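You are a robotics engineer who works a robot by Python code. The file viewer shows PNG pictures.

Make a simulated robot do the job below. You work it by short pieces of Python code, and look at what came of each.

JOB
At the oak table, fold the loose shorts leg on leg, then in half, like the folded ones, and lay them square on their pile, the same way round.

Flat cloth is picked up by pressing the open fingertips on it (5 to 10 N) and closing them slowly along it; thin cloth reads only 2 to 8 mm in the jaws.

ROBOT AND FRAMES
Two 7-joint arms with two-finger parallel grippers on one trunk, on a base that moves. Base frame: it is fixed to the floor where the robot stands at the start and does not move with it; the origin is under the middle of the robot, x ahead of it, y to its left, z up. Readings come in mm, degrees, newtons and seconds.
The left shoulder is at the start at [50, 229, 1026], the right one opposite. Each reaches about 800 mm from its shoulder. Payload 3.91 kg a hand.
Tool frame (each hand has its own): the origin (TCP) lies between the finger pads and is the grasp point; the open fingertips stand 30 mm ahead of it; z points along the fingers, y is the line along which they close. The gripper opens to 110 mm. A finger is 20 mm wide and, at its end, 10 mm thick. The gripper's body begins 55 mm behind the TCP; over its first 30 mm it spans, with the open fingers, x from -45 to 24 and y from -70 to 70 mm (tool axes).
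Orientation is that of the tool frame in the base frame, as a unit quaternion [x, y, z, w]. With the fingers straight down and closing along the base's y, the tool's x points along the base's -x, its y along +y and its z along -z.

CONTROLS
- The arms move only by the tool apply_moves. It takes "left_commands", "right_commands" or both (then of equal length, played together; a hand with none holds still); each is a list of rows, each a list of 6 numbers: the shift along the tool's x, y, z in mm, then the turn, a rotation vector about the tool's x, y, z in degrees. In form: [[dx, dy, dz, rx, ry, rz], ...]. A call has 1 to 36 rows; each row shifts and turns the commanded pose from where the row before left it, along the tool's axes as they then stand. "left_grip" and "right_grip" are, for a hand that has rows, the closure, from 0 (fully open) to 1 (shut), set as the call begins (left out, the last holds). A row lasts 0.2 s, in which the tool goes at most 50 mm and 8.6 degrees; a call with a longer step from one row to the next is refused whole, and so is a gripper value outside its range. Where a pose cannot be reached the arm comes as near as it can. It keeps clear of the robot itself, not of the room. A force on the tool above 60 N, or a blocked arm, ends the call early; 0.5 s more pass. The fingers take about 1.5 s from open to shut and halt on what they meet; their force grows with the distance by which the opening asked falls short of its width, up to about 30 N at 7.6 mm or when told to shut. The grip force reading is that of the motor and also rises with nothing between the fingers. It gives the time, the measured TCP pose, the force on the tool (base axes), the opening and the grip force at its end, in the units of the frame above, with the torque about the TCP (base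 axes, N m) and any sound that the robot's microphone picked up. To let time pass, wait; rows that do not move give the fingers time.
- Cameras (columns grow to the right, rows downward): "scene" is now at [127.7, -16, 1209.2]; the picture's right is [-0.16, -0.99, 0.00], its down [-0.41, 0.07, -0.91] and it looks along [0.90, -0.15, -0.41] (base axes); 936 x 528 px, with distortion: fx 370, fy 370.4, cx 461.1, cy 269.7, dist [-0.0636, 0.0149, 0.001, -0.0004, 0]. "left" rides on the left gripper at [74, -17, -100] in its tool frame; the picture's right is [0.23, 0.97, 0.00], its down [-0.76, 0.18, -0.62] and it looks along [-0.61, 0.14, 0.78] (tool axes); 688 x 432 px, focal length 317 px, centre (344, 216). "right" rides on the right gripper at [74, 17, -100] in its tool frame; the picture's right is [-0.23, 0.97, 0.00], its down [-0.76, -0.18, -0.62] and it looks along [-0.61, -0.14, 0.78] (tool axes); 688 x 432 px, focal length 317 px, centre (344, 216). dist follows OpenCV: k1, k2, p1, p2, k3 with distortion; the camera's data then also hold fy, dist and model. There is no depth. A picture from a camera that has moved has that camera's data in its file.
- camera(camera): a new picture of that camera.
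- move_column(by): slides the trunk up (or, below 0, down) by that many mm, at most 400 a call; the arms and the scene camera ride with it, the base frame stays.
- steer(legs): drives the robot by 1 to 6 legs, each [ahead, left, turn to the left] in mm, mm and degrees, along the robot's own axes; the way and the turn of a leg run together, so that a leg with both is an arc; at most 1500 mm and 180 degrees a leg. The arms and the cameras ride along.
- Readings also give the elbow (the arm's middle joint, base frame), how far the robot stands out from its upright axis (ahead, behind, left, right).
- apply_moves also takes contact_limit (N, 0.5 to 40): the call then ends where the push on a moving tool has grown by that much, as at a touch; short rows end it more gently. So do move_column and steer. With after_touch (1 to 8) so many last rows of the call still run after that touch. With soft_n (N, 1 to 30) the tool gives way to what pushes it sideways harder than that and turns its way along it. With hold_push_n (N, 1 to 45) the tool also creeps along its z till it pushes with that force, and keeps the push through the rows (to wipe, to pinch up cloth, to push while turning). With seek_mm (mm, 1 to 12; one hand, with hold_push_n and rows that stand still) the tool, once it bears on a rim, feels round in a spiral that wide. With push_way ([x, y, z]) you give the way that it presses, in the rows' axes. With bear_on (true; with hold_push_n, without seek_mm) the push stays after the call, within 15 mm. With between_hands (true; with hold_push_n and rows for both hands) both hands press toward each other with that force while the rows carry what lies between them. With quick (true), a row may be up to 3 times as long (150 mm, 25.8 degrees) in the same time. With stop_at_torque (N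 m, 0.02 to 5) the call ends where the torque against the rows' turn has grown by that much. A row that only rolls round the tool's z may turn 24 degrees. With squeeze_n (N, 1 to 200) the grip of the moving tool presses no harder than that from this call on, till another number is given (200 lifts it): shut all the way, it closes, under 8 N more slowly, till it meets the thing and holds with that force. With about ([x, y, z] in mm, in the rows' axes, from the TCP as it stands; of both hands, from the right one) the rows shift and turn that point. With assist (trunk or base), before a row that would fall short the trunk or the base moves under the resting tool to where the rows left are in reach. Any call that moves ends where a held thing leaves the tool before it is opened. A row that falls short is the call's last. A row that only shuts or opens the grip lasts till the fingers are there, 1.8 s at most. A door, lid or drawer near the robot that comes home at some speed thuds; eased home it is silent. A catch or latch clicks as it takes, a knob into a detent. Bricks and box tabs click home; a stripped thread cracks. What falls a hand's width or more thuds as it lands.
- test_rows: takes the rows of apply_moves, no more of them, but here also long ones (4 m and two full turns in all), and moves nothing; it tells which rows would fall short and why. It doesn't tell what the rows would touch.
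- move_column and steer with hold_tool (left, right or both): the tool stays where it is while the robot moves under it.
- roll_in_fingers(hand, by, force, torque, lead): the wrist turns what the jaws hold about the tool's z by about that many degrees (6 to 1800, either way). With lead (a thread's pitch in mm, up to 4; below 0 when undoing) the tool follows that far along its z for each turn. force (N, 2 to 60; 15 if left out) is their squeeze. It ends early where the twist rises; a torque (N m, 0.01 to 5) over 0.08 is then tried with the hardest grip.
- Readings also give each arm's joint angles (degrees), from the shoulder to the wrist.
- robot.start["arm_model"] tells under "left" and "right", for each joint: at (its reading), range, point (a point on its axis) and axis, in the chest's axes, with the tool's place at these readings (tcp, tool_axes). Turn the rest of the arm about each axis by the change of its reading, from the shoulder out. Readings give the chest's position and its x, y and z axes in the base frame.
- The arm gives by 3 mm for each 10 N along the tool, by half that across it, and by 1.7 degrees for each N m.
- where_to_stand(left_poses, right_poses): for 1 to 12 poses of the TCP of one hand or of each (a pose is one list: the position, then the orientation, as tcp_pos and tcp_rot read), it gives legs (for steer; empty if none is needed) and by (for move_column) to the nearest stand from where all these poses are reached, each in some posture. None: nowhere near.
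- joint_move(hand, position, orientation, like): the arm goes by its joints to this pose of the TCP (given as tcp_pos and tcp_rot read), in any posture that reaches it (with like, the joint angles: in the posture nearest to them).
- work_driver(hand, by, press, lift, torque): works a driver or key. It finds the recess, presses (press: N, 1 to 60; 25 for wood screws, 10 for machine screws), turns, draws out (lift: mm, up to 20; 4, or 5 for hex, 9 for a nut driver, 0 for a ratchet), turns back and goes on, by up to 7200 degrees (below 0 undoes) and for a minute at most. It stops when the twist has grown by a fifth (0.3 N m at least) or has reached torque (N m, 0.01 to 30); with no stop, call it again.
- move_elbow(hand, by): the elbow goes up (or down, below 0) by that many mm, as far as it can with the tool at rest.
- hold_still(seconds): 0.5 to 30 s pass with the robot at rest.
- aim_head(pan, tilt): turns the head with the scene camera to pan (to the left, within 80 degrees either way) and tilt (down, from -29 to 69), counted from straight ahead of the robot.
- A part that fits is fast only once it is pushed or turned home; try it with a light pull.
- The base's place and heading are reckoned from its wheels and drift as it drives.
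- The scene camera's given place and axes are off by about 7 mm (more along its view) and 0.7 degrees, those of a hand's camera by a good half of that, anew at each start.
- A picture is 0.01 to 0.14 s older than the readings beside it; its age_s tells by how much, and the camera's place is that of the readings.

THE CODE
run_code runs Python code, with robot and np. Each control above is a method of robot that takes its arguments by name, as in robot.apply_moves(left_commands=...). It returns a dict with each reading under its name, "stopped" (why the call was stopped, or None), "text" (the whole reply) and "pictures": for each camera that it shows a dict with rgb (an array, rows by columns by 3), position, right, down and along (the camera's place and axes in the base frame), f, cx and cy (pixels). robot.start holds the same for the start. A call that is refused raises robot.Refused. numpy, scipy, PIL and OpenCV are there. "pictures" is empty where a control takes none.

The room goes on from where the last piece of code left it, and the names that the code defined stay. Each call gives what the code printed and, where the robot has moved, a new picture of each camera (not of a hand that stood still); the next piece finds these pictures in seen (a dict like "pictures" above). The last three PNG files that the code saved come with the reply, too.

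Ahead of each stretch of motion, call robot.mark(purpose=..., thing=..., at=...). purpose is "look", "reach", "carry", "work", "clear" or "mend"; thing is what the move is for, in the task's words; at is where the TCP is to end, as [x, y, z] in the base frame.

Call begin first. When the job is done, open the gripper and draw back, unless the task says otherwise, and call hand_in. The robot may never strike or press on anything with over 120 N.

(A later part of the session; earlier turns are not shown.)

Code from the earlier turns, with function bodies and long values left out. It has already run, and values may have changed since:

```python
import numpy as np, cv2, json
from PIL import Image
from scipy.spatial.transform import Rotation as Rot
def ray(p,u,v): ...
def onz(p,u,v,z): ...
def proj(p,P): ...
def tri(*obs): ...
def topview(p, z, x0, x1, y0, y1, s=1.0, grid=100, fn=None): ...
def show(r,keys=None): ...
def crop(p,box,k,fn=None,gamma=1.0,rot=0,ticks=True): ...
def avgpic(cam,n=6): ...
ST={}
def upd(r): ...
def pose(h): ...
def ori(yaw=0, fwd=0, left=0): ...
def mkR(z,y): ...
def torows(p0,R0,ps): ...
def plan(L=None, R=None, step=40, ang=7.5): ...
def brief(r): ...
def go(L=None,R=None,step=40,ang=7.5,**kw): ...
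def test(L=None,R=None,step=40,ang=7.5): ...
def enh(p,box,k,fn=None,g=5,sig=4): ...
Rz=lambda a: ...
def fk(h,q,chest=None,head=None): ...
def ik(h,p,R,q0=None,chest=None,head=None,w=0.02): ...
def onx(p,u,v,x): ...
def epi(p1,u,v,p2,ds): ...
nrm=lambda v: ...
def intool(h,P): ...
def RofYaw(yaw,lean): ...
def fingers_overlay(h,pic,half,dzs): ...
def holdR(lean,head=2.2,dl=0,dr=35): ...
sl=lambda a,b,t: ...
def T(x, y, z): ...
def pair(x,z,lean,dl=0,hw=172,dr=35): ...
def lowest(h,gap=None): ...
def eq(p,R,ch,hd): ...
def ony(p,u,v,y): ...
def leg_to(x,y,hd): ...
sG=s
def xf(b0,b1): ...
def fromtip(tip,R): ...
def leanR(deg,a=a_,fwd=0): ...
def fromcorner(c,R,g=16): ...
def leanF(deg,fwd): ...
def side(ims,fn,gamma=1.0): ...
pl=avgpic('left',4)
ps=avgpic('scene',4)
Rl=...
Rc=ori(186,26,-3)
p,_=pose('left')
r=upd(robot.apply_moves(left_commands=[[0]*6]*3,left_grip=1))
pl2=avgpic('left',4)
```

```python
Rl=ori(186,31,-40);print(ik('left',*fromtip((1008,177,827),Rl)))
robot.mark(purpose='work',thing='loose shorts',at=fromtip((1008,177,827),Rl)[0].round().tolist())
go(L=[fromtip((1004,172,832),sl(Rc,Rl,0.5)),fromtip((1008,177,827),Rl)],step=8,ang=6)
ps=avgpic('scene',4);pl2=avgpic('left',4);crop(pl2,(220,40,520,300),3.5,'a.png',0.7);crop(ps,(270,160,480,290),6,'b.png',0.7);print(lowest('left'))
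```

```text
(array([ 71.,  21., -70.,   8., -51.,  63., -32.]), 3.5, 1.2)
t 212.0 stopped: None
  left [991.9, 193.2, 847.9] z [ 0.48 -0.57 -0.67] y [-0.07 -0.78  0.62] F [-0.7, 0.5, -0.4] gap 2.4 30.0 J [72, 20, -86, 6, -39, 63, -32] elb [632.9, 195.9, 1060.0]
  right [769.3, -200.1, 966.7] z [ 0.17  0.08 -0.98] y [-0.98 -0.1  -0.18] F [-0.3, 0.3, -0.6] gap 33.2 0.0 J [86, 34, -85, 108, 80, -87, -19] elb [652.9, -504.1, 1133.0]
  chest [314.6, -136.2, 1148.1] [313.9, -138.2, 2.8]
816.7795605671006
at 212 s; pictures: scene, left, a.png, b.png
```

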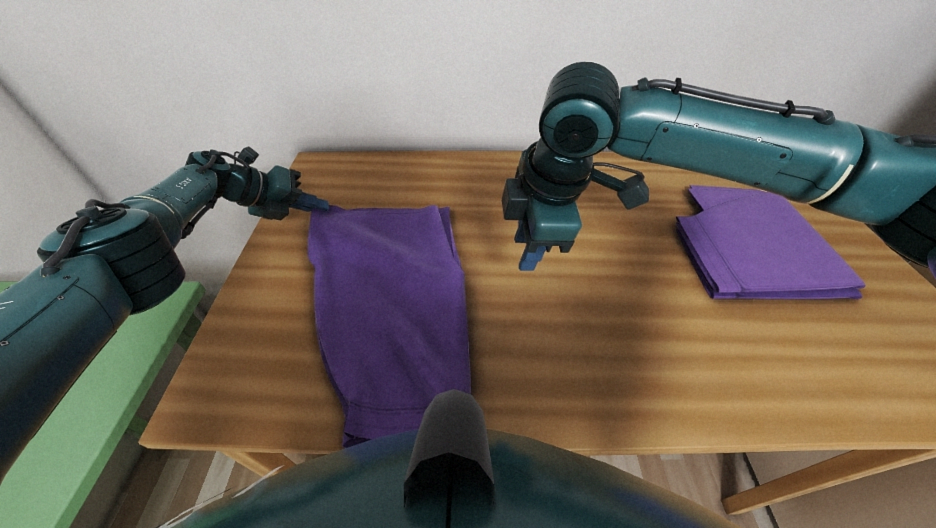

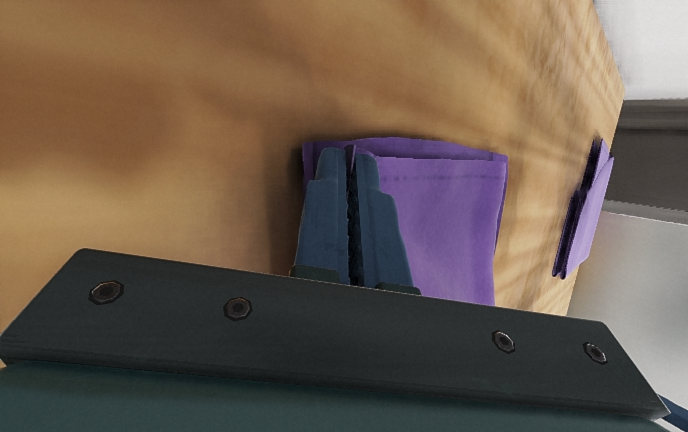

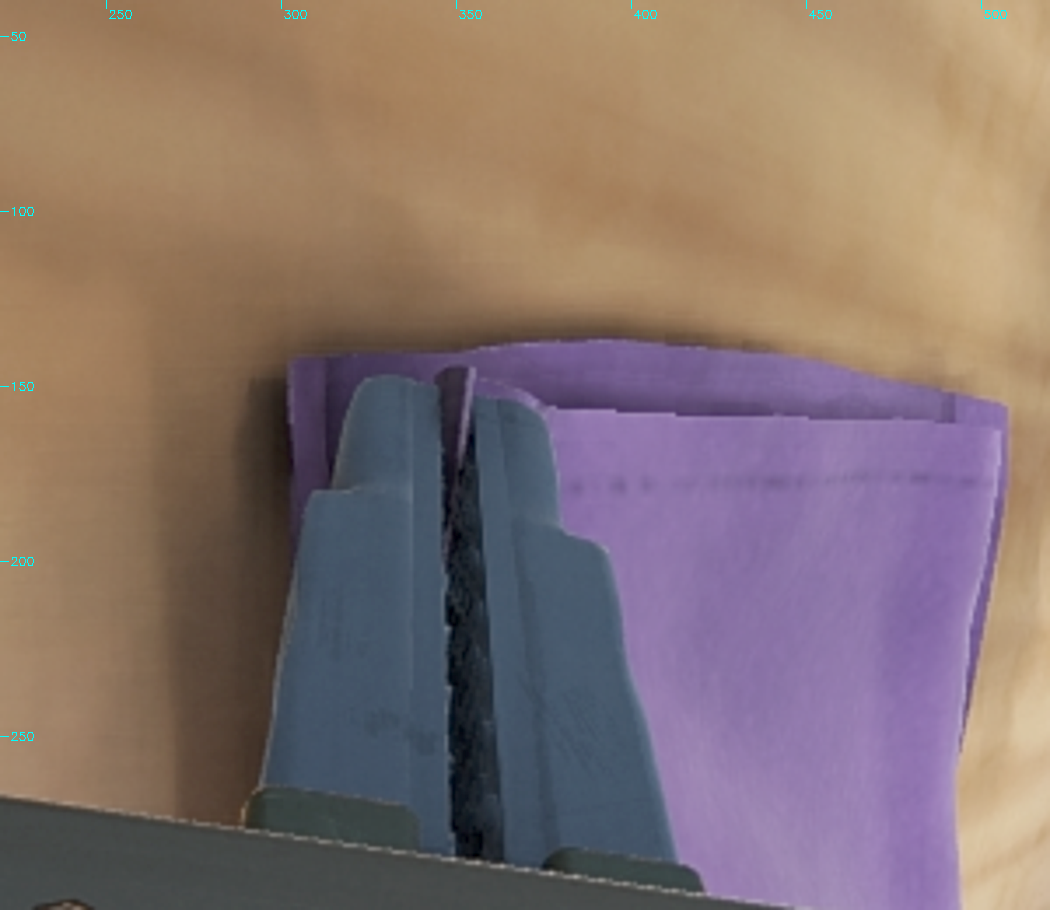

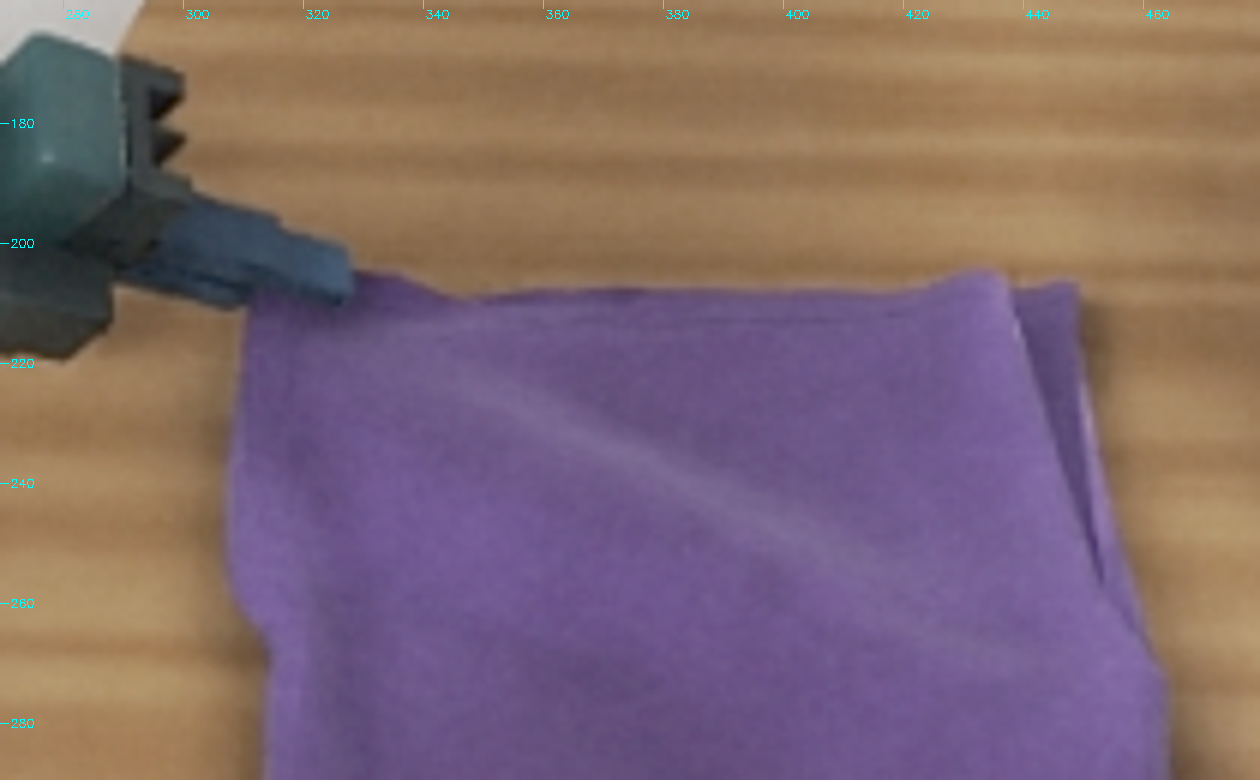

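```python
def Rx(d): return Rot.from_euler('x',d,degrees=True)
def hold(yaw0,fwd,lean,psi): return Rz(psi)*Rx(lean)*ori(yaw0,fwd,0)
def multi(h,p,R,chest,head,seeds):
    out=[]
    for s in seeds:
        q,e1,e2=ik(h,p,R,s,chest,head,w=0.005)
        out.append((e1+3*e2,q))
    return out
import itertools,time
t0=time.time()
for base in [(330,-620,-38),(330,-700,-30),(330,-700,-45),(330,-760,-20)]:
  for cz in (1150,1080):
    ch=[base[0],base[1],cz]
    s=''
    for fwd in (15,30):
      for lean in (30,50):
        R=hold(0,fwd,lean,2)
        q,e1,e2=ik('left',*fromtip((1060,-765,870),R),[80,30,-90,50,-80,50,-140],ch,base[2],w=0.005)
        R=hold(180,fwd,lean,2)
        q2,e3,e4=ik('left',*fromtip((1060,-765,870),R),[80,30,-90,50,-80,50,40],ch,base[2],w=0.005)
        s+=f'\n   f{fwd} l{lean}: {q.astype(int).tolist()} {e1} {e2} | {q2.astype(int).tolist()} {e3} {e4}'
    print(base,cz,s)
print(time.time()-t0)
```

```text
(330, -620, -38) 1150 
   f15 l30: [83, 3, -108, 8, -105, 85, -137] 15.9 5.8 | [83, 3, -108, 8, -105, 85, 43] 15.9 5.8
   f15 l50: [80, -1, -113, 8, -114, 90, -139] 36.8 13.6 | [80, -1, -113, 8, -114, 90, 41] 36.8 13.6
   f30 l30: [85, 8, -118, 26, -107, 82, -123] 0.0 0.0 | [85, 7, -118, 25, -107, 82, 57] 0.0 0.0
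   f30 l50: [77, -3, -115, 8, -122, 86, -137] 16.6 6.1 | [77, -3, -115, 8, -122, 86, 43] 16.7 6.1
(330, -620, -38) 1080 
   f15 l30: [89, 2, -112, 8, -100, 91, -140] 12.8 4.7 | [89, 2, -113, 8, -100, 91, 40] 12.9 4.7
   f15 l50: [86, -2, -119, 8, -108, 95, -143] 32.0 11.8 | [86, -2, -119, 8, -108, 96, 37] 32.1 11.8
   f30 l30: [94, 11, -118, 35, -106, 88, -123] 0.0 0.0 | [93, 11, -118, 34, -106, 88, 57] 0.0 0.0
   f30 l50: [84, -4, -117, 8, -119, 92, -142] 10.6 3.9 | [84, -4, -117, 8, -119, 92, 38] 10.6 3.9
(330, -700, -30) 1150 
   f15 l30: [82, 0, -107, 8, -107, 85, -141] 9.1 3.3 | [82, 0, -107, 8, -107, 84, 39] 9.1 3.3
   f15 l50: [79, -4, -114, 8, -115, 89, -142] 28.3 10.4 | [79, -4, -114, 8, -116, 89, 38] 28.3 10.4
   f30 l30: [88, 12, -119, 40, -109, 80, -120] 0.0 0.0 | [88, 12, -119, 40, -109, 80, 60] 0.0 0.0
   f30 l50: [77, -6, -112, 8, -127, 85, -140] 7.4 2.7 | [77, -6, -114, 8, -125, 85, 41] 7.4 2.7
(330, -700, -30) 1080 
   f15 l30: [89, 0, -112, 8, -102, 91, -145] 6.0 2.2 | [89, 0, -112, 8, -101, 91, 35] 6.0 2.2
   f15 l50: [86, -5, -118, 8, -111, 95, -146] 23.3 8.6 | [86, -5, -118, 8, -111, 95, 34] 23.3 8.6
   f30 l30: [96, 14, -118, 46, -108, 86, -122] 0.0 0.0 | [96, 14, -118, 46, -108, 86, 58] 0.0 0.0
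   f30 l50: [83, -6, -116, 8, -121, 91, -145] 1.1 0.4 | [83, -6, -116, 8, -121, 91, 35] 1.1 0.4
(330, -700, -45) 1150 
   f15 l30: [90, 35, -116, 48, -101, 89, -122] 0.0 0.0 | [90, 34, -116, 48, -101, 89, 58] 0.0 0.0
   f15 l50: [78, 12, -115, 8, -111, 97, -142] 2.1 0.8 | [78, 12, -115, 8, -111, 97, 38] 2.1 0.8
   f30 l30: [92, 41, -117, 68, -116, 86, -108] 0.0 0.0 | [92, 41, -117, 68, -116, 86, 72] 0.0 0.0
   f30 l50: [88, 27, -127, 50, -113, 94, -118] 0.0 0.0 | [88, 27, -126, 50, -113, 94, 62] 0.0 0.0
(330, -700, -45) 1080 
   f15 l30: [98, 37, -115, 52, -100, 96, -124] 0.0 0.0 | [98, 37, -115, 52, -100, 96, 56] 0.0 0.0
   f15 l50: [90, 19, -122, 26, -105, 104, -137] 0.0 0.0 | [90, 19, -122, 26, -105, 104, 43] 0.0 0.0
   f30 l30: [100, 44, -116, 72, -115, 93, -112] 0.0 0.0 | [100, 43, -116, 72, -115, 93, 68] 0.0 0.0
   f30 l50: [97, 30, -127, 57, -112, 99, -121] 0.0 0.0 | [97, 30, -127, 57, -112, 99, 59] 0.0 0.0
(330, -760, -20) 1150 
   f15 l30: [82, -6, -108, 8, -107, 81, -145] 13.3 4.8 | [82, -6, -108, 8, -108, 81, 35] 13.4 4.8
   f15 l50: [79, -10, -112, 8, -120, 85, -145] 31.0 11.3 | [79, -10, -112, 8, -120, 85, 35] 31.0 11.3
   f30 l30: [87, 4, -119, 35, -110, 77, -126] 0.0 0.0 | [87, 4, -119, 35, -110, 77, 54] 0.0 0.0
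   f30 l50: [76, -11, -110, 8, -131, 81, -142] 9.4 3.4 | [76, -11, -109, 8, -132, 81, 38] 9.4 3.4
(330, -760, -20) 1080 
   f15 l30: [89, -6, -110, 8, -104, 87, -148] 10.1 3.7 | [89, -6, -112, 8, -101, 87, 32] 10.2 3.7
   f15 l50: [85, -10, -116, 8, -115, 91, -149] 25.8 9.5 | [85, -10, -114, 8, -117, 91, 31] 25.8 9.5
   f30 l30: [95, 7, -117, 42, -108, 82, -127] 0.0 0.0 | [95, 7, -117, 42, -108, 82, 53] 0.0 0.0
   f30 l50: [83, -12, -115, 8, -124, 87, -147] 3.0 1.1 | [83, -12, -115, 8, -123, 87, 33] 3.1 1.1
6.525628328323364
at 212 s; pictures: none, as the robot has not moved
```

```python
print(robot.start['text'][:2500])
pics={k:v for k,v in globals().items() if isinstance(v,dict) and 'rgb' in v and v['rgb'].shape[1]>900}
for k,v in pics.items(): print(k,np.round(v['position']),np.round(v['along'],2))
Image.fromarray(robot.start['pictures']['scene']['rgb']).save('s0.png')
```

```text
time_s: 0.0
left_tcp_pos: [520.4, 145.7, 1087.2]
left_tcp_rot: [-0.001, 1.0, 0.004, 0.002]
left_wrist_force: [0.0, 0.0, 0.0]
left_torque: [0.0, 0.0, 0.0]
left_finger_gap: 109.9
left_finger_force: 0.0
left_joint angles: [132.8, 18.6, -118.8, 63.6, -49.5, 98.3, -142.5]
left_elbow: [276.1, 311.0, 1222.2]
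right_tcp_pos: [354.1, -218.2, 1110.5]
right_tcp_rot: [0.001, 1.0, 0.002, -0.002]
right_wrist_force: [0.0, 0.0, 0.0]
right_torque: [0.0, 0.0, 0.0]
right_finger_gap: 109.9
right_finger_force: 0.0
right_joint angles: [153.8, 45.2, -118.7, 103.1, -44.7, 101.2, -128.7]
right_elbow: [161.1, -436.9, 1227.9]
trunk travel left (down, up): [-246.0, 257.0]
robot x, y, heading: [0.6, -1.3, -0.1]
stands out: [570.0, 300.0, 380.0, 510.0]
chest position: [0.1, -0.1, 1025.4]
chest axes: [[1.0, 0.0, 0.0], [0.0, 1.0, 0.0], [0.0, 0.0, 1.0]]
head pan, tilt: [-9.2, 24.3]
sc [ 128.  -16. 1209.] [ 0.9  -0.15 -0.41]
s2 [ 405. -207. 1365.] [ 0.61 -0.1  -0.79]
sA [ 424. -190. 1399.] [ 0.87  0.03 -0.5 ]
sFlat [ 411. -190. 1370.] [ 0.67  0.03 -0.74]
sF [ 411. -190. 1369.] [ 0.67  0.03 -0.74]
sG [ 428. -263. 1290.] [ 0.63 -0.23 -0.74]
sP [ 428. -131. 1293.] [ 0.67  0.03 -0.74]
sW [ 428. -131. 1293.] [ 0.67  0.03 -0.74]
ps [ 428. -131. 1293.] [ 0.67  0.03 -0.74]
at 212 s; pictures: s0.png
```

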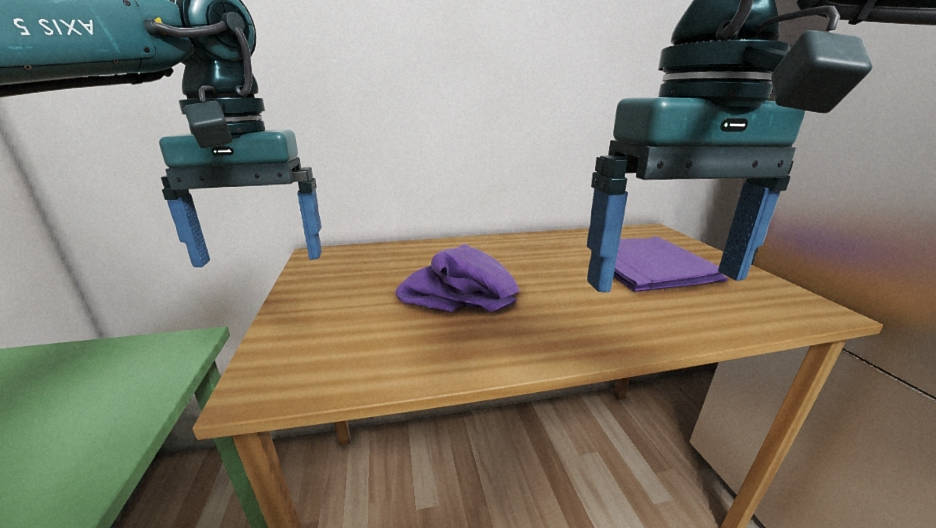

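```python
topview(sG,845,760,1140,-850,-450,2.5,50,'a.png')
topview(ps,845,760,1140,-850,-450,2.5,50,'b.png')
topview(ps,814,520,1120,-260,300,1.6,100,'t.png');
```

```text
at 212 s; pictures: a.png, b.png, t.png
```

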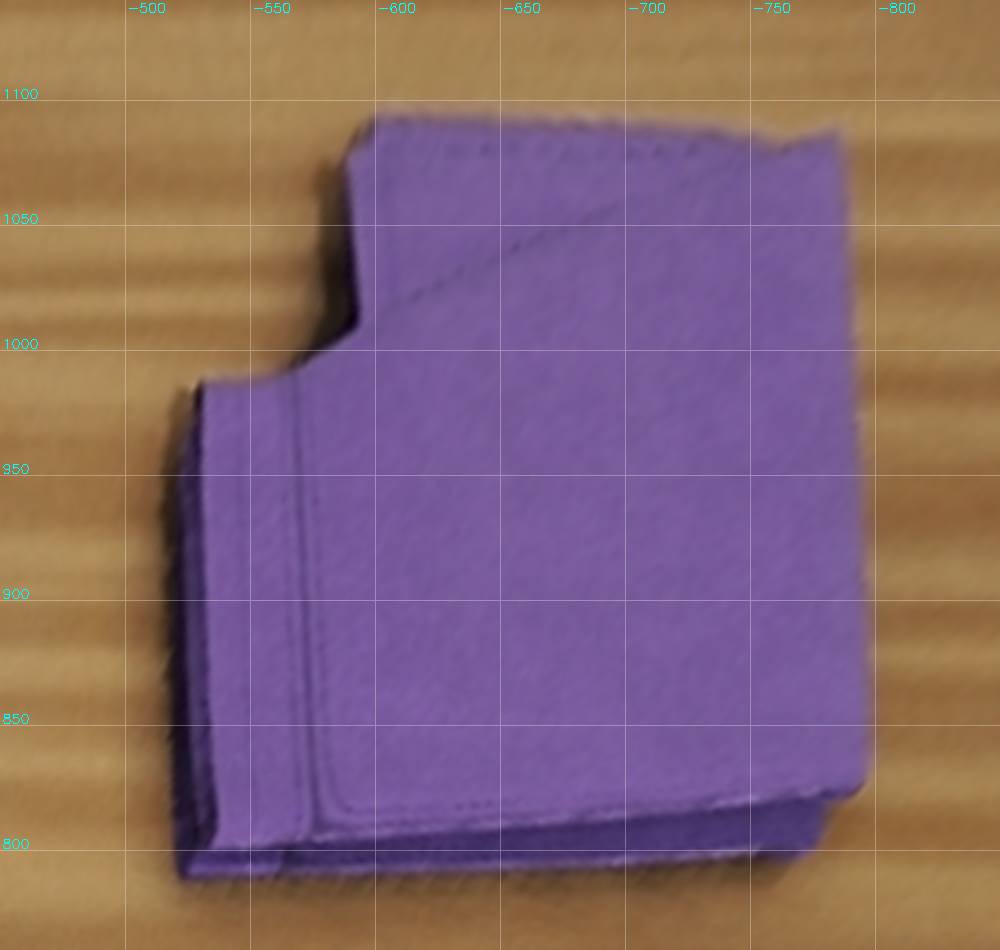

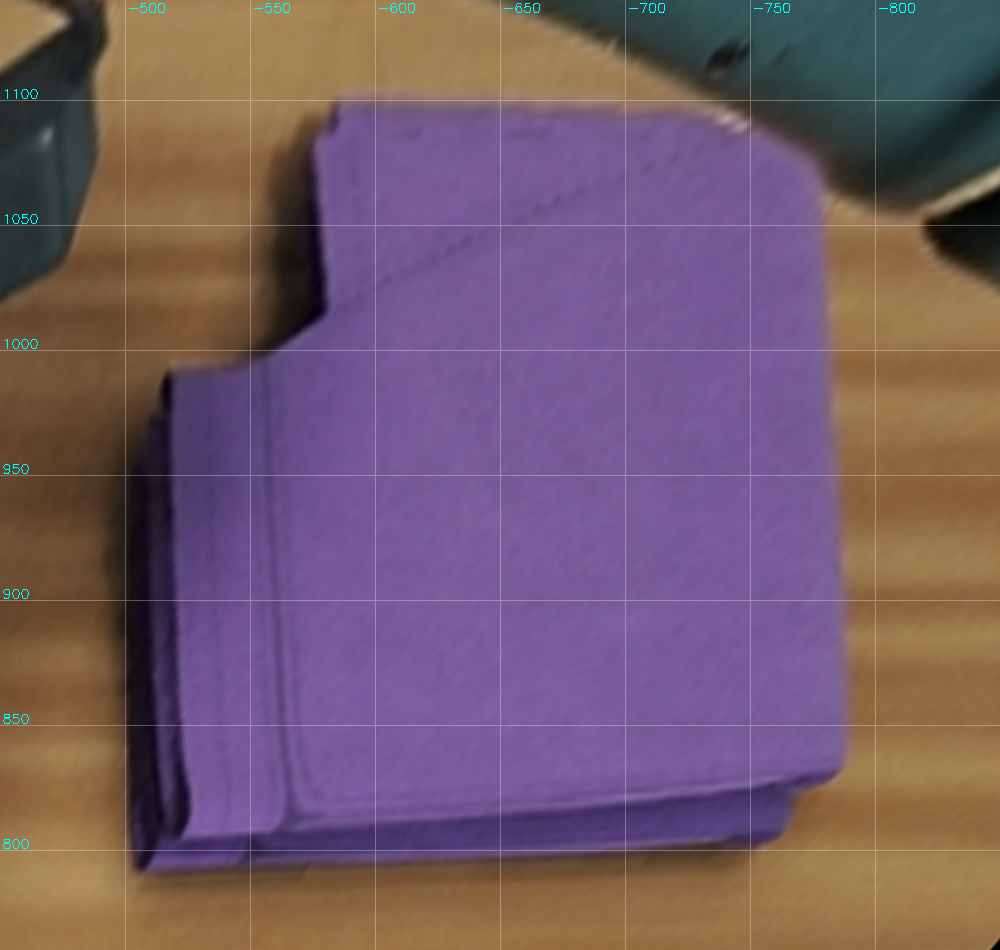

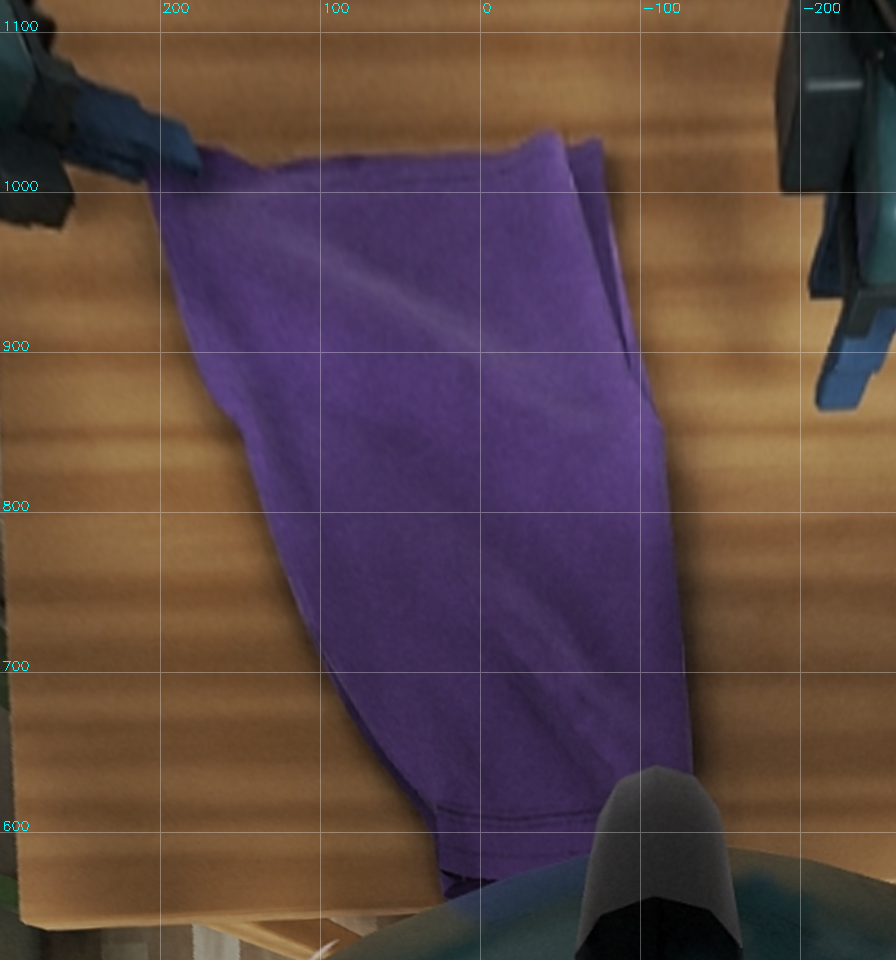

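```python
def track(h,poses,q0,ch,hd):
    q=np.array(q0,float);out=[]
    for p,R in poses:
        q,e1,e2=ik(h,p,R,q,ch,hd,w=0.01)
        pts=fk(h,q,ch,hd)[2]
        out.append((q.astype(int).tolist(),e1,e2,np.round(pts[3]).astype(int).tolist(),np.round(pts[5]).astype(int).tolist()))
    return out
def laypath(x,dy,fwd,lean,yaw0=0):
    return [fromtip((x,y+dy,z),hold(yaw0,fwd,l,2)) for y,z,l in((-512,1110,0),(-640,980,lean*0.5),(-765,878,lean))]
for base in [(340,-560,-15),(340,-620,-15),(340,-560,-30),(340,-620,-25),(340,-660,-20)]:
  for cz in (1150,):
    ch=[base[0],base[1],cz];print(base,cz)
    for fwd,lean in((30,15),(30,30),(40,30)):
        o=track('left',laypath(1055,0,fwd,lean),[110,30,-110,60,-70,80,-120],ch,base[2]);print('  L',fwd,lean,[(a[0],a[1]) for a in (o[0],o[2])])
    for fwd,lean in((20,45),):
        o=track('right',laypath(853,-8,fwd,lean),[110,10,-85,80,79,-87,50],ch,base[2]);print('  R',fwd,lean);[print('     ',a) for a in o]
```

```text
(340, -560, -15) 1150
  L 30 15 [([118, 25, -114, 61, -86, 73, -128], 0.0), ([80, -22, -90, 10, -129, 62, -128], 39.7)]
  L 30 30 [([118, 25, -114, 61, -86, 73, -128], 0.0), ([79, -22, -90, 14, -139, 68, -130], 55.6)]
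  L 40 30 [([120, 29, -116, 74, -98, 67, -116], 0.0), ([77, -22, -90, 16, -148, 66, -127], 44.6)]
  R 20 45
      ([109, -15, -82, 59, 87, -92, 58], 0.0, 0.0, [623, -770, 1248], [778, -521, 1314])
      ([86, 21, -81, 91, 83, -68, 57], 0.0, 0.0, [591, -960, 1132], [780, -730, 1171])
      ([60, 38, -67, 82, 103, -56, 18], 0.0, 0.0, [501, -1023, 1029], [782, -916, 1021])
(340, -620, -15) 1150
  L 30 15 [([120, 34, -114, 67, -87, 73, -131], 0.0), ([82, -20, -105, 8, -112, 64, -131], 19.2)]
  L 30 30 [([120, 34, -114, 67, -87, 73, -131], 0.0), ([79, -22, -91, 8, -137, 70, -134], 34.6)]
  L 40 30 [([121, 38, -116, 79, -100, 67, -120], 0.0), ([77, -22, -90, 10, -147, 68, -130], 22.6)]
  R 20 45
      ([115, -22, -90, 53, 97, -83, 59], 8.6, 3.2, [609, -790, 1268], [768, -538, 1309])
      ([96, 12, -94, 87, 89, -59, 64], 0.0, 0.0, [613, -977, 1181], [781, -728, 1170])
      ([69, 35, -82, 85, 105, -45, 26], 0.0, 0.0, [527, -1075, 1057], [783, -921, 1022])
(340, -560, -30) 1150
  L 30 15 [([126, 50, -117, 81, -94, 80, -120], 0.0), ([83, -10, -113, 8, -103, 70, -127], 8.4)]
  L 30 30 [([126, 50, -117, 81, -94, 80, -120], 0.0), ([81, -13, -112, 8, -113, 75, -130], 25.1)]
  L 40 30 [([125, 54, -116, 91, -107, 77, -112], 0.0), ([79, -14, -105, 8, -129, 73, -126], 13.7)]
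  R 20 45
      ([117, -22, -90, 60, 101, -72, 52], 24.5, 8.6, [552, -791, 1277], [747, -564, 1305])
      ([96, 0, -95, 73, 101, -58, 44], 0.0, 0.0, [546, -920, 1181], [780, -732, 1167])
      ([72, 15, -81, 60, 116, -57, 6], 0.0, 0.0, [490, -982, 1059], [784, -926, 1026])
(340, -620, -25) 1150
  L 30 15 [([125, 51, -116, 80, -93, 78, -127], 0.0), ([85, -7, -118, 16, -98, 71, -126], 0.0)]
  L 30 30 [([125, 51, -116, 80, -93, 78, -127], 0.0), ([81, -14, -108, 8, -118, 76, -133], 15.0)]
  L 40 30 [([125, 56, -115, 90, -106, 73, -118], 0.0), ([79, -15, -110, 8, -125, 73, -128], 3.0)]
  R 20 45
      ([117, -22, -90, 62, 99, -70, 58], 34.5, 12.0, [571, -832, 1277], [738, -583, 1300])
      ([98, -2, -96, 76, 98, -56, 54], 0.0, 0.0, [579, -950, 1191], [778, -726, 1173])
      ([72, 19, -85, 73, 110, -48, 19], 0.0, 0.0, [513, -1044, 1059], [782, -916, 1023])
(340, -660, -20) 1150
  L 30 15 [([123, 48, -115, 76, -91, 75, -132], 0.0), ([87, -6, -119, 24, -98, 70, -124], 0.0)]
  L 30 30 [([123, 48, -115, 76, -91, 75, -132], 0.0), ([81, -16, -106, 8, -120, 75, -135], 12.3)]
  L 40 30 [([124, 53, -115, 87, -103, 70, -123], 0.0), ([80, -16, -122, 11, -114, 72, -128], 0.1)]
  R 20 45
      ([116, -22, -90, 61, 98, -71, 62], 37.7, 13.1, [591, -852, 1273], [740, -592, 1297])
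      ([99, -1, -97, 78, 94, -56, 62], 0.0, 0.0, [605, -973, 1196], [780, -730, 1173])
      ([73, 24, -87, 80, 105, -43, 29], 0.0, 0.0, [534, -1089, 1066], [785, -928, 1027])
at 212 s; pictures: none, as the robot has not moved
```

```python
def laypath(x,dy,fwd,l0,l1,yaw0=0):
    return [fromtip((x,y+dy,z),hold(yaw0,fwd,l,2)) for y,z,l in((-520,1105,l0),(-640,985,(l0+l1)/2),(-760,880,l1))]
for base in [(330,-540,-35),(330,-540,-45),(330,-590,-35),(330,-590,-45),(330,-590,-55)]:
  for cz in (1150,1080):
    ch=[base[0],base[1],cz];print(base,cz)
    s='  L '
    for fwd,lean in((30,20),(30,35),(40,35),(40,50)):
        o=track('left',laypath(1050,0,fwd,20,lean),[110,30,-110,60,-70,80,-120],ch,base[2]);s+=f'f{fwd}l{lean}: {o[0][1]},{o[2][1]}   '
    print(s)
    for fwd,l0,lean in((25,35,35),(35,40,45)):
        o=track('right',laypath(853,-8,fwd,l0,lean),[110,10,-85,80,79,-87,50],ch,base[2]);print('  R',fwd,lean,o[0][0],o[0][1],o[2][0],'elb',o[1][3],o[2][3])
```

```text
(330, -540, -35) 1150
  L f30l20: 0.0,10.9   f30l35: 0.0,27.4   f40l35: 0.0,15.8   f40l50: 0.0,30.0   
  R 25 35 [97, -18, -74, 60, 96, -64, 48] 0.0 [71, 7, -77, 59, 98, -58, 12] elb [506, -912, 1111] [470, -940, 1053]
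  R 35 45 [91, -12, -74, 74, 81, -55, 63] 0.0 [61, 12, -68, 67, 96, -49, 12] elb [482, -935, 1074] [436, -950, 1008]
(330, -540, -35) 1080
  L f30l20: 0.0,7.8   f30l35: 0.0,23.2   f40l35: 0.0,10.6   f40l50: 0.0,23.6   
  R 25 35 [104, -21, -67, 51, 99, -71, 46] 0.0 [76, 8, -73, 63, 97, -64, 18] elb [510, -909, 1075] [473, -949, 1011]
  R 35 45 [100, -14, -70, 68, 89, -59, 60] 0.0 [69, 14, -69, 72, 97, -52, 20] elb [488, -940, 1048] [443, -968, 977]
(330, -540, -45) 1150
  L f30l20: 0.0,0.0   f30l35: 0.0,8.8   f40l35: 0.0,0.0   f40l50: 0.0,11.7   
  R 25 35 [108, -22, -90, 60, 120, -47, 40] 19.7 [79, -11, -94, 38, 122, -56, -4] elb [484, -870, 1164] [467, -890, 1091]
  R 35 45 [106, -22, -90, 64, 111, -40, 50] 2.5 [71, -3, -85, 50, 118, -46, -2] elb [463, -908, 1138] [436, -918, 1051]
(330, -540, -45) 1080
  L f30l20: 0.0,0.0   f30l35: 0.0,4.8   f40l35: 0.0,0.0   f40l50: 0.0,5.3   
  R 25 35 [118, -22, -90, 56, 132, -49, 37] 23.1 [89, -9, -97, 44, 129, -57, 1] elb [479, -865, 1144] [466, -903, 1072]
  R 35 45 [117, -22, -90, 59, 125, -42, 45] 5.5 [82, 0, -91, 56, 126, -45, 4] elb [461, -905, 1126] [435, -940, 1036]
(330, -590, -35) 1150
  L f30l20: 0.0,0.0   f30l35: 0.0,10.8   f40l35: 0.0,0.0   f40l50: 0.0,12.9   
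  R 25 35 [109, -22, -90, 57, 115, -51, 49] 4.0 [81, 5, -97, 63, 113, -44, 16] elb [520, -939, 1174] [486, -988, 1099]
  R 35 45 [93, -19, -75, 69, 79, -54, 67] 0.0 [63, 10, -74, 71, 92, -43, 21] elb [499, -964, 1084] [447, -994, 1015]
(330, -590, -35) 1080
  L f30l20: 0.0,0.0   f30l35: 0.0,6.8   f40l35: 0.0,0.0   f40l50: 0.0,6.5   
  R 25 35 [119, -22, -90, 53, 127, -54, 45] 8.5 [92, 6, -100, 67, 121, -46, 19] elb [515, -929, 1156] [486, -995, 1087]
  R 35 45 [102, -21, -70, 63, 86, -58, 63] 0.0 [70, 12, -73, 76, 92, -47, 29] elb [506, -963, 1052] [451, -1010, 980]
(330, -590, -45) 1150
  L f30l20: 0.0,0.0   f30l35: 0.0,0.0   f40l35: 0.0,0.0   f40l50: 0.0,0.0   
  R 25 35 [108, -22, -90, 67, 115, -39, 49] 40.3 [79, -12, -95, 45, 118, -51, 5] elb [495, -895, 1163] [470, -935, 1091]
  R 35 45 [106, -22, -90, 71, 101, -33, 62] 25.8 [71, -5, -86, 56, 112, -41, 7] elb [477, -934, 1138] [442, -960, 1051]
(330, -590, -45) 1080
  L f30l20: 0.0,0.0   f30l35: 0.0,0.0   f40l35: 0.0,0.0   f40l50: 0.0,0.0   
  R 25 35 [120, -22, -90, 63, 129, -41, 44] 41.7 [90, -11, -99, 50, 127, -52, 9] elb [489, -890, 1146] [471, -944, 1077]
  R 35 45 [118, -22, -90, 67, 119, -34, 55] 26.4 [82, -2, -92, 61, 121, -39, 13] elb [473, -931, 1135] [442, -982, 1036]
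(330, -590, -55) 1150
  L f30l20: 0.0,0.0   f30l35: 0.0,0.0   f40l35: 0.0,0.0   f40l50: 0.0,0.0   
  R 25 35 [108, -22, -90, 76, 115, -30, 47] 82.7 [75, -22, -90, 41, 111, -51, 2] elb [442, -914, 1135] [436, -907, 1078]
  R 35 45 [105, -22, -90, 79, 101, -25, 59] 70.6 [72, -22, -90, 36, 124, -46, -7] elb [441, -913, 1116] [434, -903, 1063]
(330, -590, -55) 1080
  L f30l20: 0.5,0.0   f30l35: 0.5,0.0   f40l35: 1.3,0.0   f40l50: 1.3,0.0   
  R 25 35 [123, -22, -90, 72, 134, -31, 41] 80.8 [85, -22, -90, 42, 117, -55, 6] elb [440, -912, 1124] [441, -913, 1056]
  R 35 45 [121, -22, -90, 75, 123, -24, 52] 68.4 [79, -20, -86, 43, 120, -49, 3] elb [441, -913, 1104] [434, -920, 1027]
at 212 s; pictures: none, as the robot has not moved
```

```python
RpL=hold(180,35,0,93);RpR=hold(0,32,0,93)
Rl=pose('left')[1]
b0=ST['robot x, y, heading'];B=(330,-540,-42);T=xf(B,b0)
pathL=[fromtip((998,203,830),Rl),fromtip((960,200,880),sl(Rl,RpL,0.25)),fromtip((817,110,860),RpL),fromtip((817,110,806),RpL),fromtip((817,110,1120),RpL)]+[T(*x) for x in laypath(1050,0,35,30,35,180)]
pathR=[pose('right'),pose('right'),fromtip((828,-92,860),RpR),fromtip((828,-92,803),RpR),fromtip((828,-92,1116),RpR)]+[T(*x) for x in laypath(850,-7,32,42,45)]
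for h,P in(('left',pathL),('right',pathR)):
    for a,p in zip(track(h,P,ST[h+'_joint angles'],None,None),P): print(h,p[0].round(),a)
c=plan(pathL,pathR,130,24);print(len(c['left_commands']))
print(robot.test_rows(**c)['text'])
```

```text
left [984. 220. 850.] ([72, 23, -85, 7, -39, 64, -33], 0.7, 0.2, [627, 211, 1059], [892, 326, 973])
left [943. 207. 904.] ([82, 18, -98, 3, -50, 71, 0], 45.8, 16.1, [647, 186, 1103], [924, 297, 1064])
left [818.  93. 885.] ([104, 13, -134, 79, -85, 84, 151], 0.0, 0.0, [650, 165, 1208], [826, -13, 1042])
left [818.  93. 831.] ([97, 11, -136, 75, -87, 80, 152], 0.0, 0.0, [657, 155, 1171], [822, -12, 984])
left [ 818.   93. 1145.] ([128, 16, -124, 76, -74, 107, 134], 0.0, 0.0, [595, 176, 1326], [824, -15, 1294])
left [ 808.  362. 1126.] ([139, 44, -145, 87, -99, 90, 61], 0.0, 0.0, [507, 310, 1312], [791, 225, 1260])
left [ 893.  277. 1006.] ([114, 25, -140, 68, -96, 84, 70], 0.0, 0.0, [615, 227, 1251], [880, 138, 1139])
left [978. 191. 900.] ([81, -4, -131, 8, -100, 80, 52], 8.0, 2.9, [657, 73, 1087], [951, 50, 1026])
right [ 769. -200.  967.] ([86, 33, -85, 108, 79, -87, -19], 0.0, 0.0, [653, -501, 1131], [737, -213, 1150])
right [ 769. -200.  967.] ([86, 33, -85, 108, 79, -87, -19], 0.0, 0.0, [653, -501, 1131], [737, -213, 1150])
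right [ 829. -108.  885.] ([69, 23, -76, 80, 90, -66, -40], 0.0, 0.0, [656, -452, 1048], [834, -210, 1050])
right [ 829. -108.  828.] ([64, 21, -78, 75, 88, -61, -45], 0.0, 0.0, [648, -442, 1022], [834, -208, 992])
right [ 829. -108. 1141.] ([94, 19, -66, 75, 104, -88, -30], 0.0, 0.0, [677, -431, 1177], [834, -209, 1305])
right [ 675.  214. 1124.] ([94, -20, -75, 64, 93, -54, 52], 0.0, 0.0, [653, -225, 1173], [688, 65, 1244])
right [ 760.  129. 1003.] ([78, -5, -78, 69, 94, -49, 34], 0.0, 0.0, [674, -301, 1088], [773, -19, 1122])
right [845.  43. 898.] ([66, 1, -71, 53, 103, -54, 4], 0.0, 0.0, [661, -335, 1028], [863, -113, 1014])
18
left hand would fall short: row 18 (row 18: the arm is stretched; short by 25.0 mm and 0.0 degrees; no clear posture reaches the last pose from here; it does with the base 100.0 mm ahead and 0.0 to the left; it does with the tool turned by [-4.0, -20.0, -22.0] degrees about the base axes; with assist the robot looks for a place from which the rows are in reach)
at 212 s; pictures: scene
```

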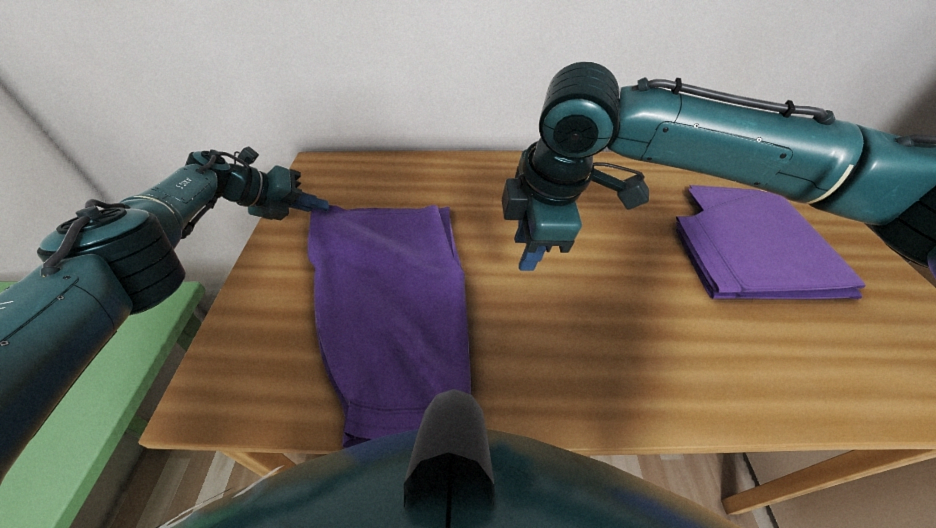

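```python
robot.mark(purpose='clear',thing='loose shorts',at=fromtip((950,200,880),ori(196,26,-25))[0].round().tolist())
go(L=[fromtip((1005,177,827),Rl),fromtip((1004,180,828),Rl),fromtip((1003,184,828),Rl),fromtip((994,206,829),Rl),fromtip((950,200,880),ori(196,26,-25))],step=[10,10,10,8,25],left_grip=1-12/110)
ps=avgpic('scene',4); pl=avgpic('left',4)
crop(pl,(200,0,560,260),3,'a.png',0.7)
crop(ps,(270,160,480,290),6,'b.png',0.7)
topview(ps,812,520,1120,-260,300,1.6,100,'t.png');
```

```text
t 214.5 stopped: None
  left [937.5, 212.2, 903.9] z [ 0.42 -0.4  -0.81] y [ 0.16 -0.85  0.5 ] F [-0.1, 0.9, -0.7] gap 12.2 0.0 J [87, 47, -103, 60, -58, 47, 13] elb [567.1, 320.0, 1132.1]
  right [769.5, -200.5, 966.8] z [ 0.17  0.08 -0.98] y [-0.98 -0.1  -0.18] F [-0.5, 0.1, -0.4] gap 33.2 0.1 J [86, 34, -85, 108, 80, -87, -19] elb [651.7, -503.9, 1133.1]
  chest [314.8, -136.4, 1148.5] [313.9, -138.3, 2.8]
at 214 s; pictures: scene, left, a.png, b.png, t.png
```

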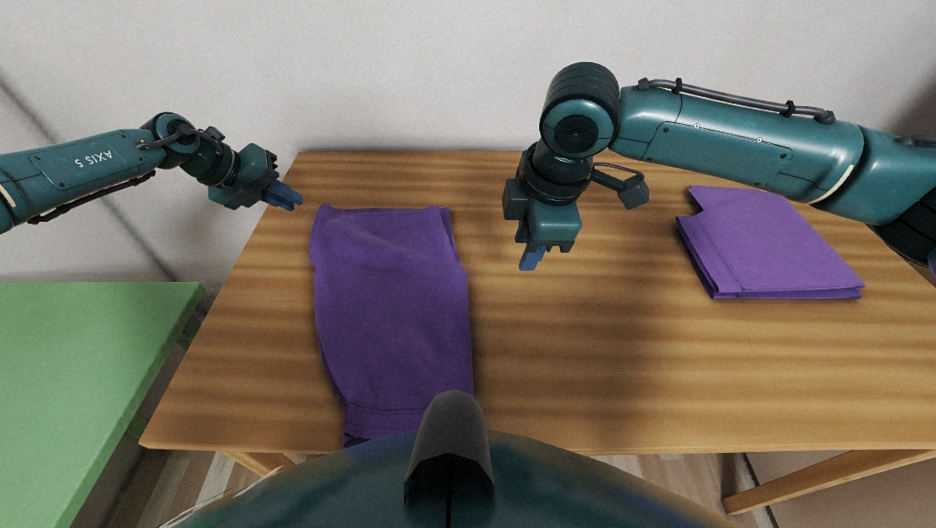

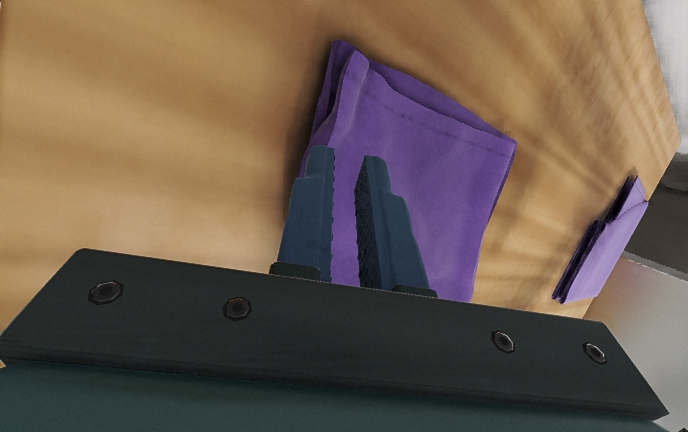

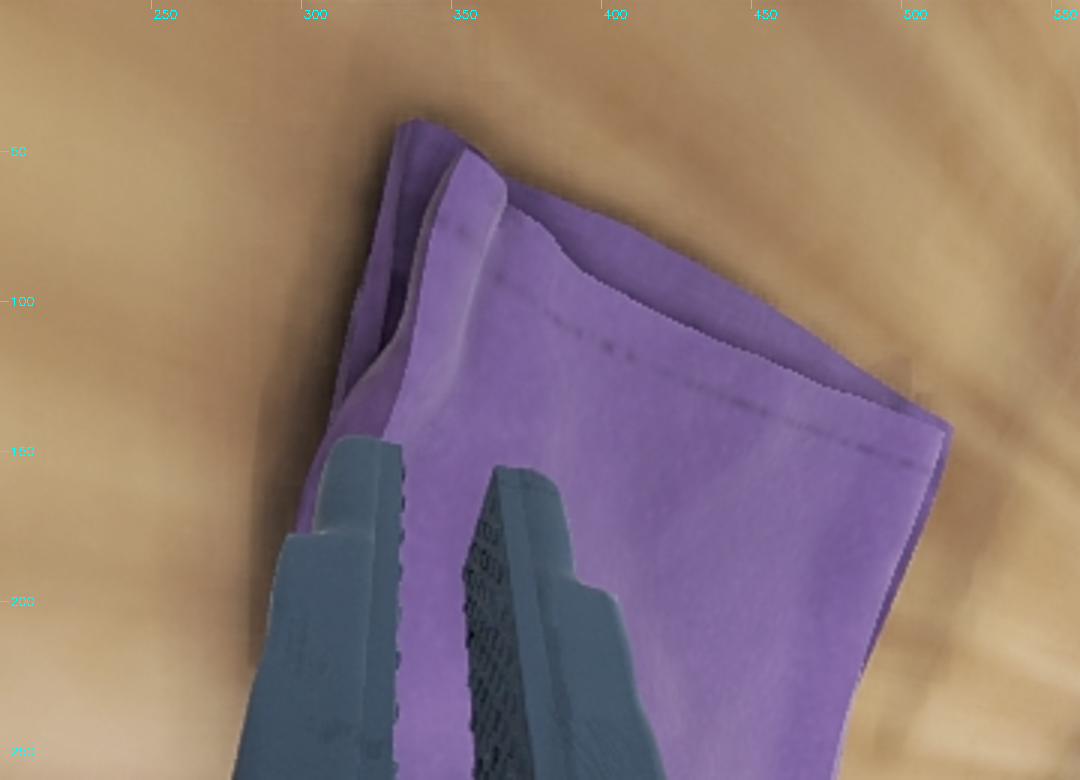

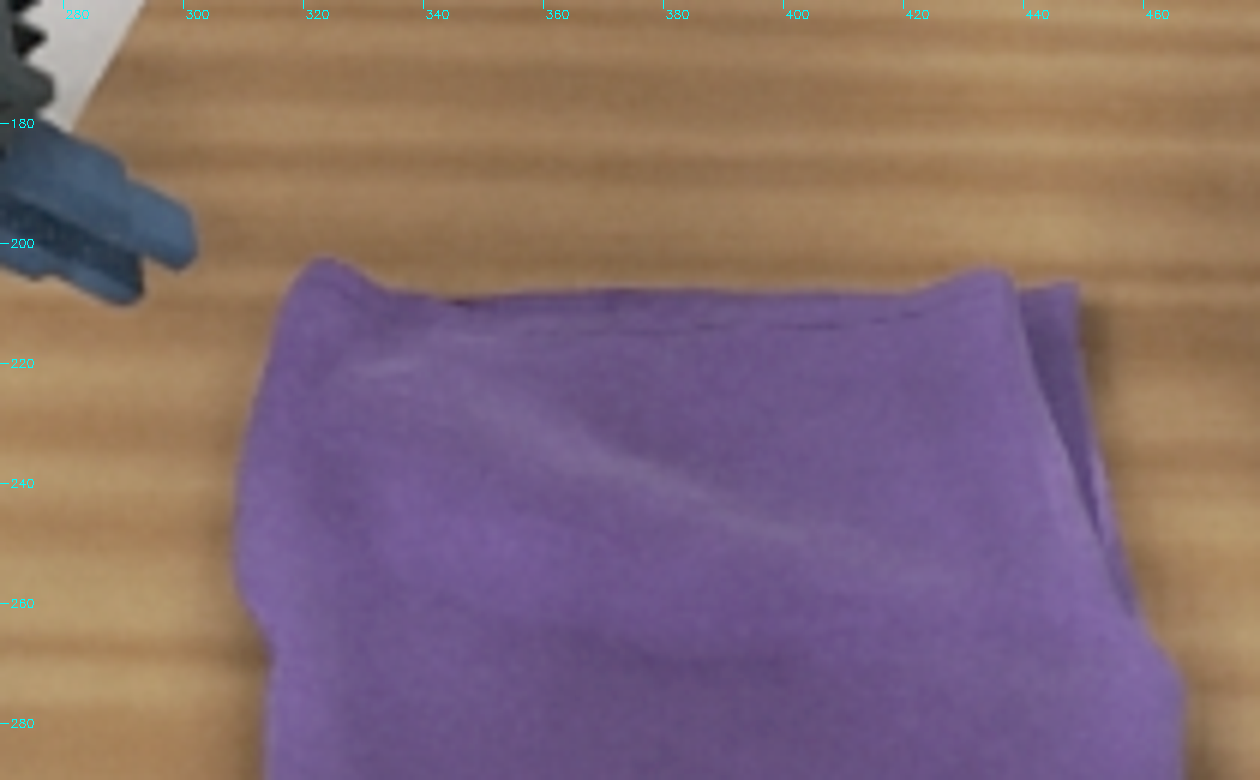

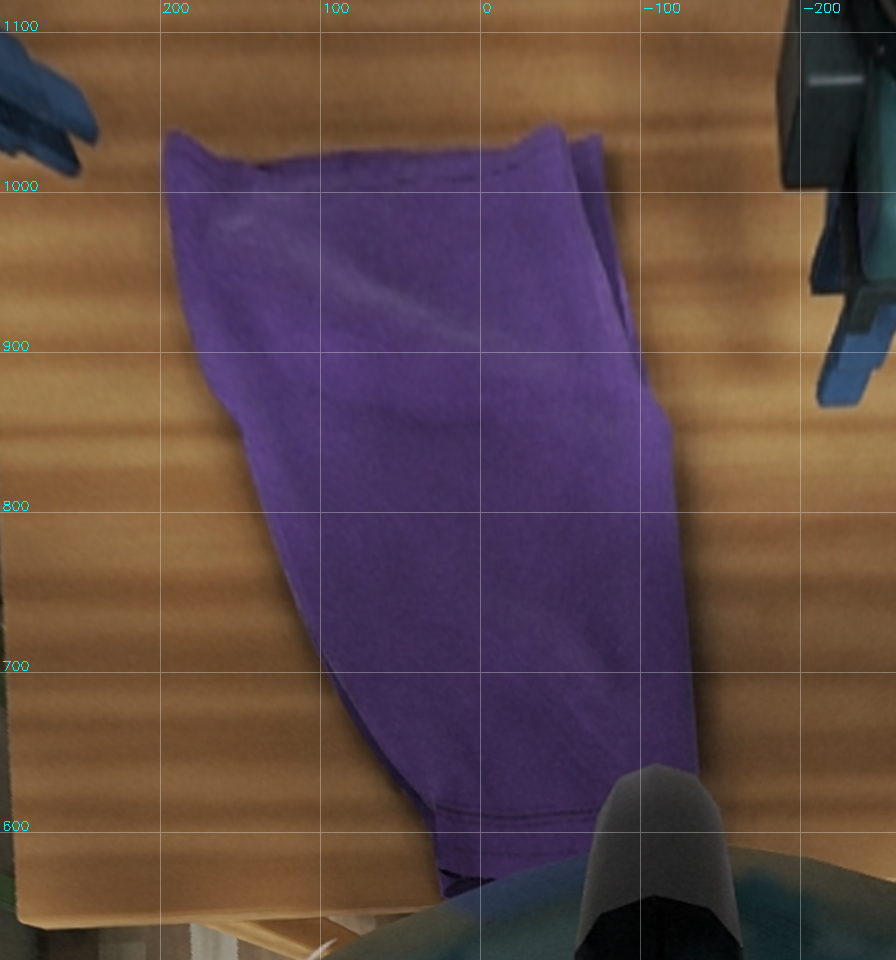

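```python
PL=np.array([817,106,0.]);PR=np.array([827,-84,0.])
robot.mark(purpose='reach',thing='loose shorts',at=fromtip(PL+[0,0,812],RpL)[0].round().tolist())
go(L=[fromtip(PL+[0,0,850],RpL)],R=[fromtip(PR+[0,0,850],RpR)],left_grip=1-66/110,right_grip=1-66/110,ang=8.3)
ps=avgpic('scene',4); pl=avgpic('left',4); pr=avgpic('right',4)
side([topview(pl,814,650,1080,-200,230,1.6,50),topview(pr,812,650,1080,-200,230,1.6,50)],'t.png',0.8)
```

```text
t 217.4 stopped: None
  left [818.0, 87.9, 875.1] z [-0.03  0.57 -0.82] y [1.   0.05 0.  ] F [0.0, 0.0, -0.8] gap 65.5 0.1 J [96, 17, -123, 78, -95, 92, 151] elb [649.9, 182.9, 1170.0]
  right [828.0, -99.8, 875.2] z [-0.03  0.53 -0.85] y [-1.   -0.05 -0.  ] F [-0.2, 0.1, -0.6] gap 66.1 0.0 J [69, 22, -78, 79, 89, -64, -40] elb [656.8, -444.1, 1042.9]
  chest [314.6, -136.5, 1146.9] [313.9, -138.2, 2.8]
at 217 s; pictures: scene, right, left, t.png
```

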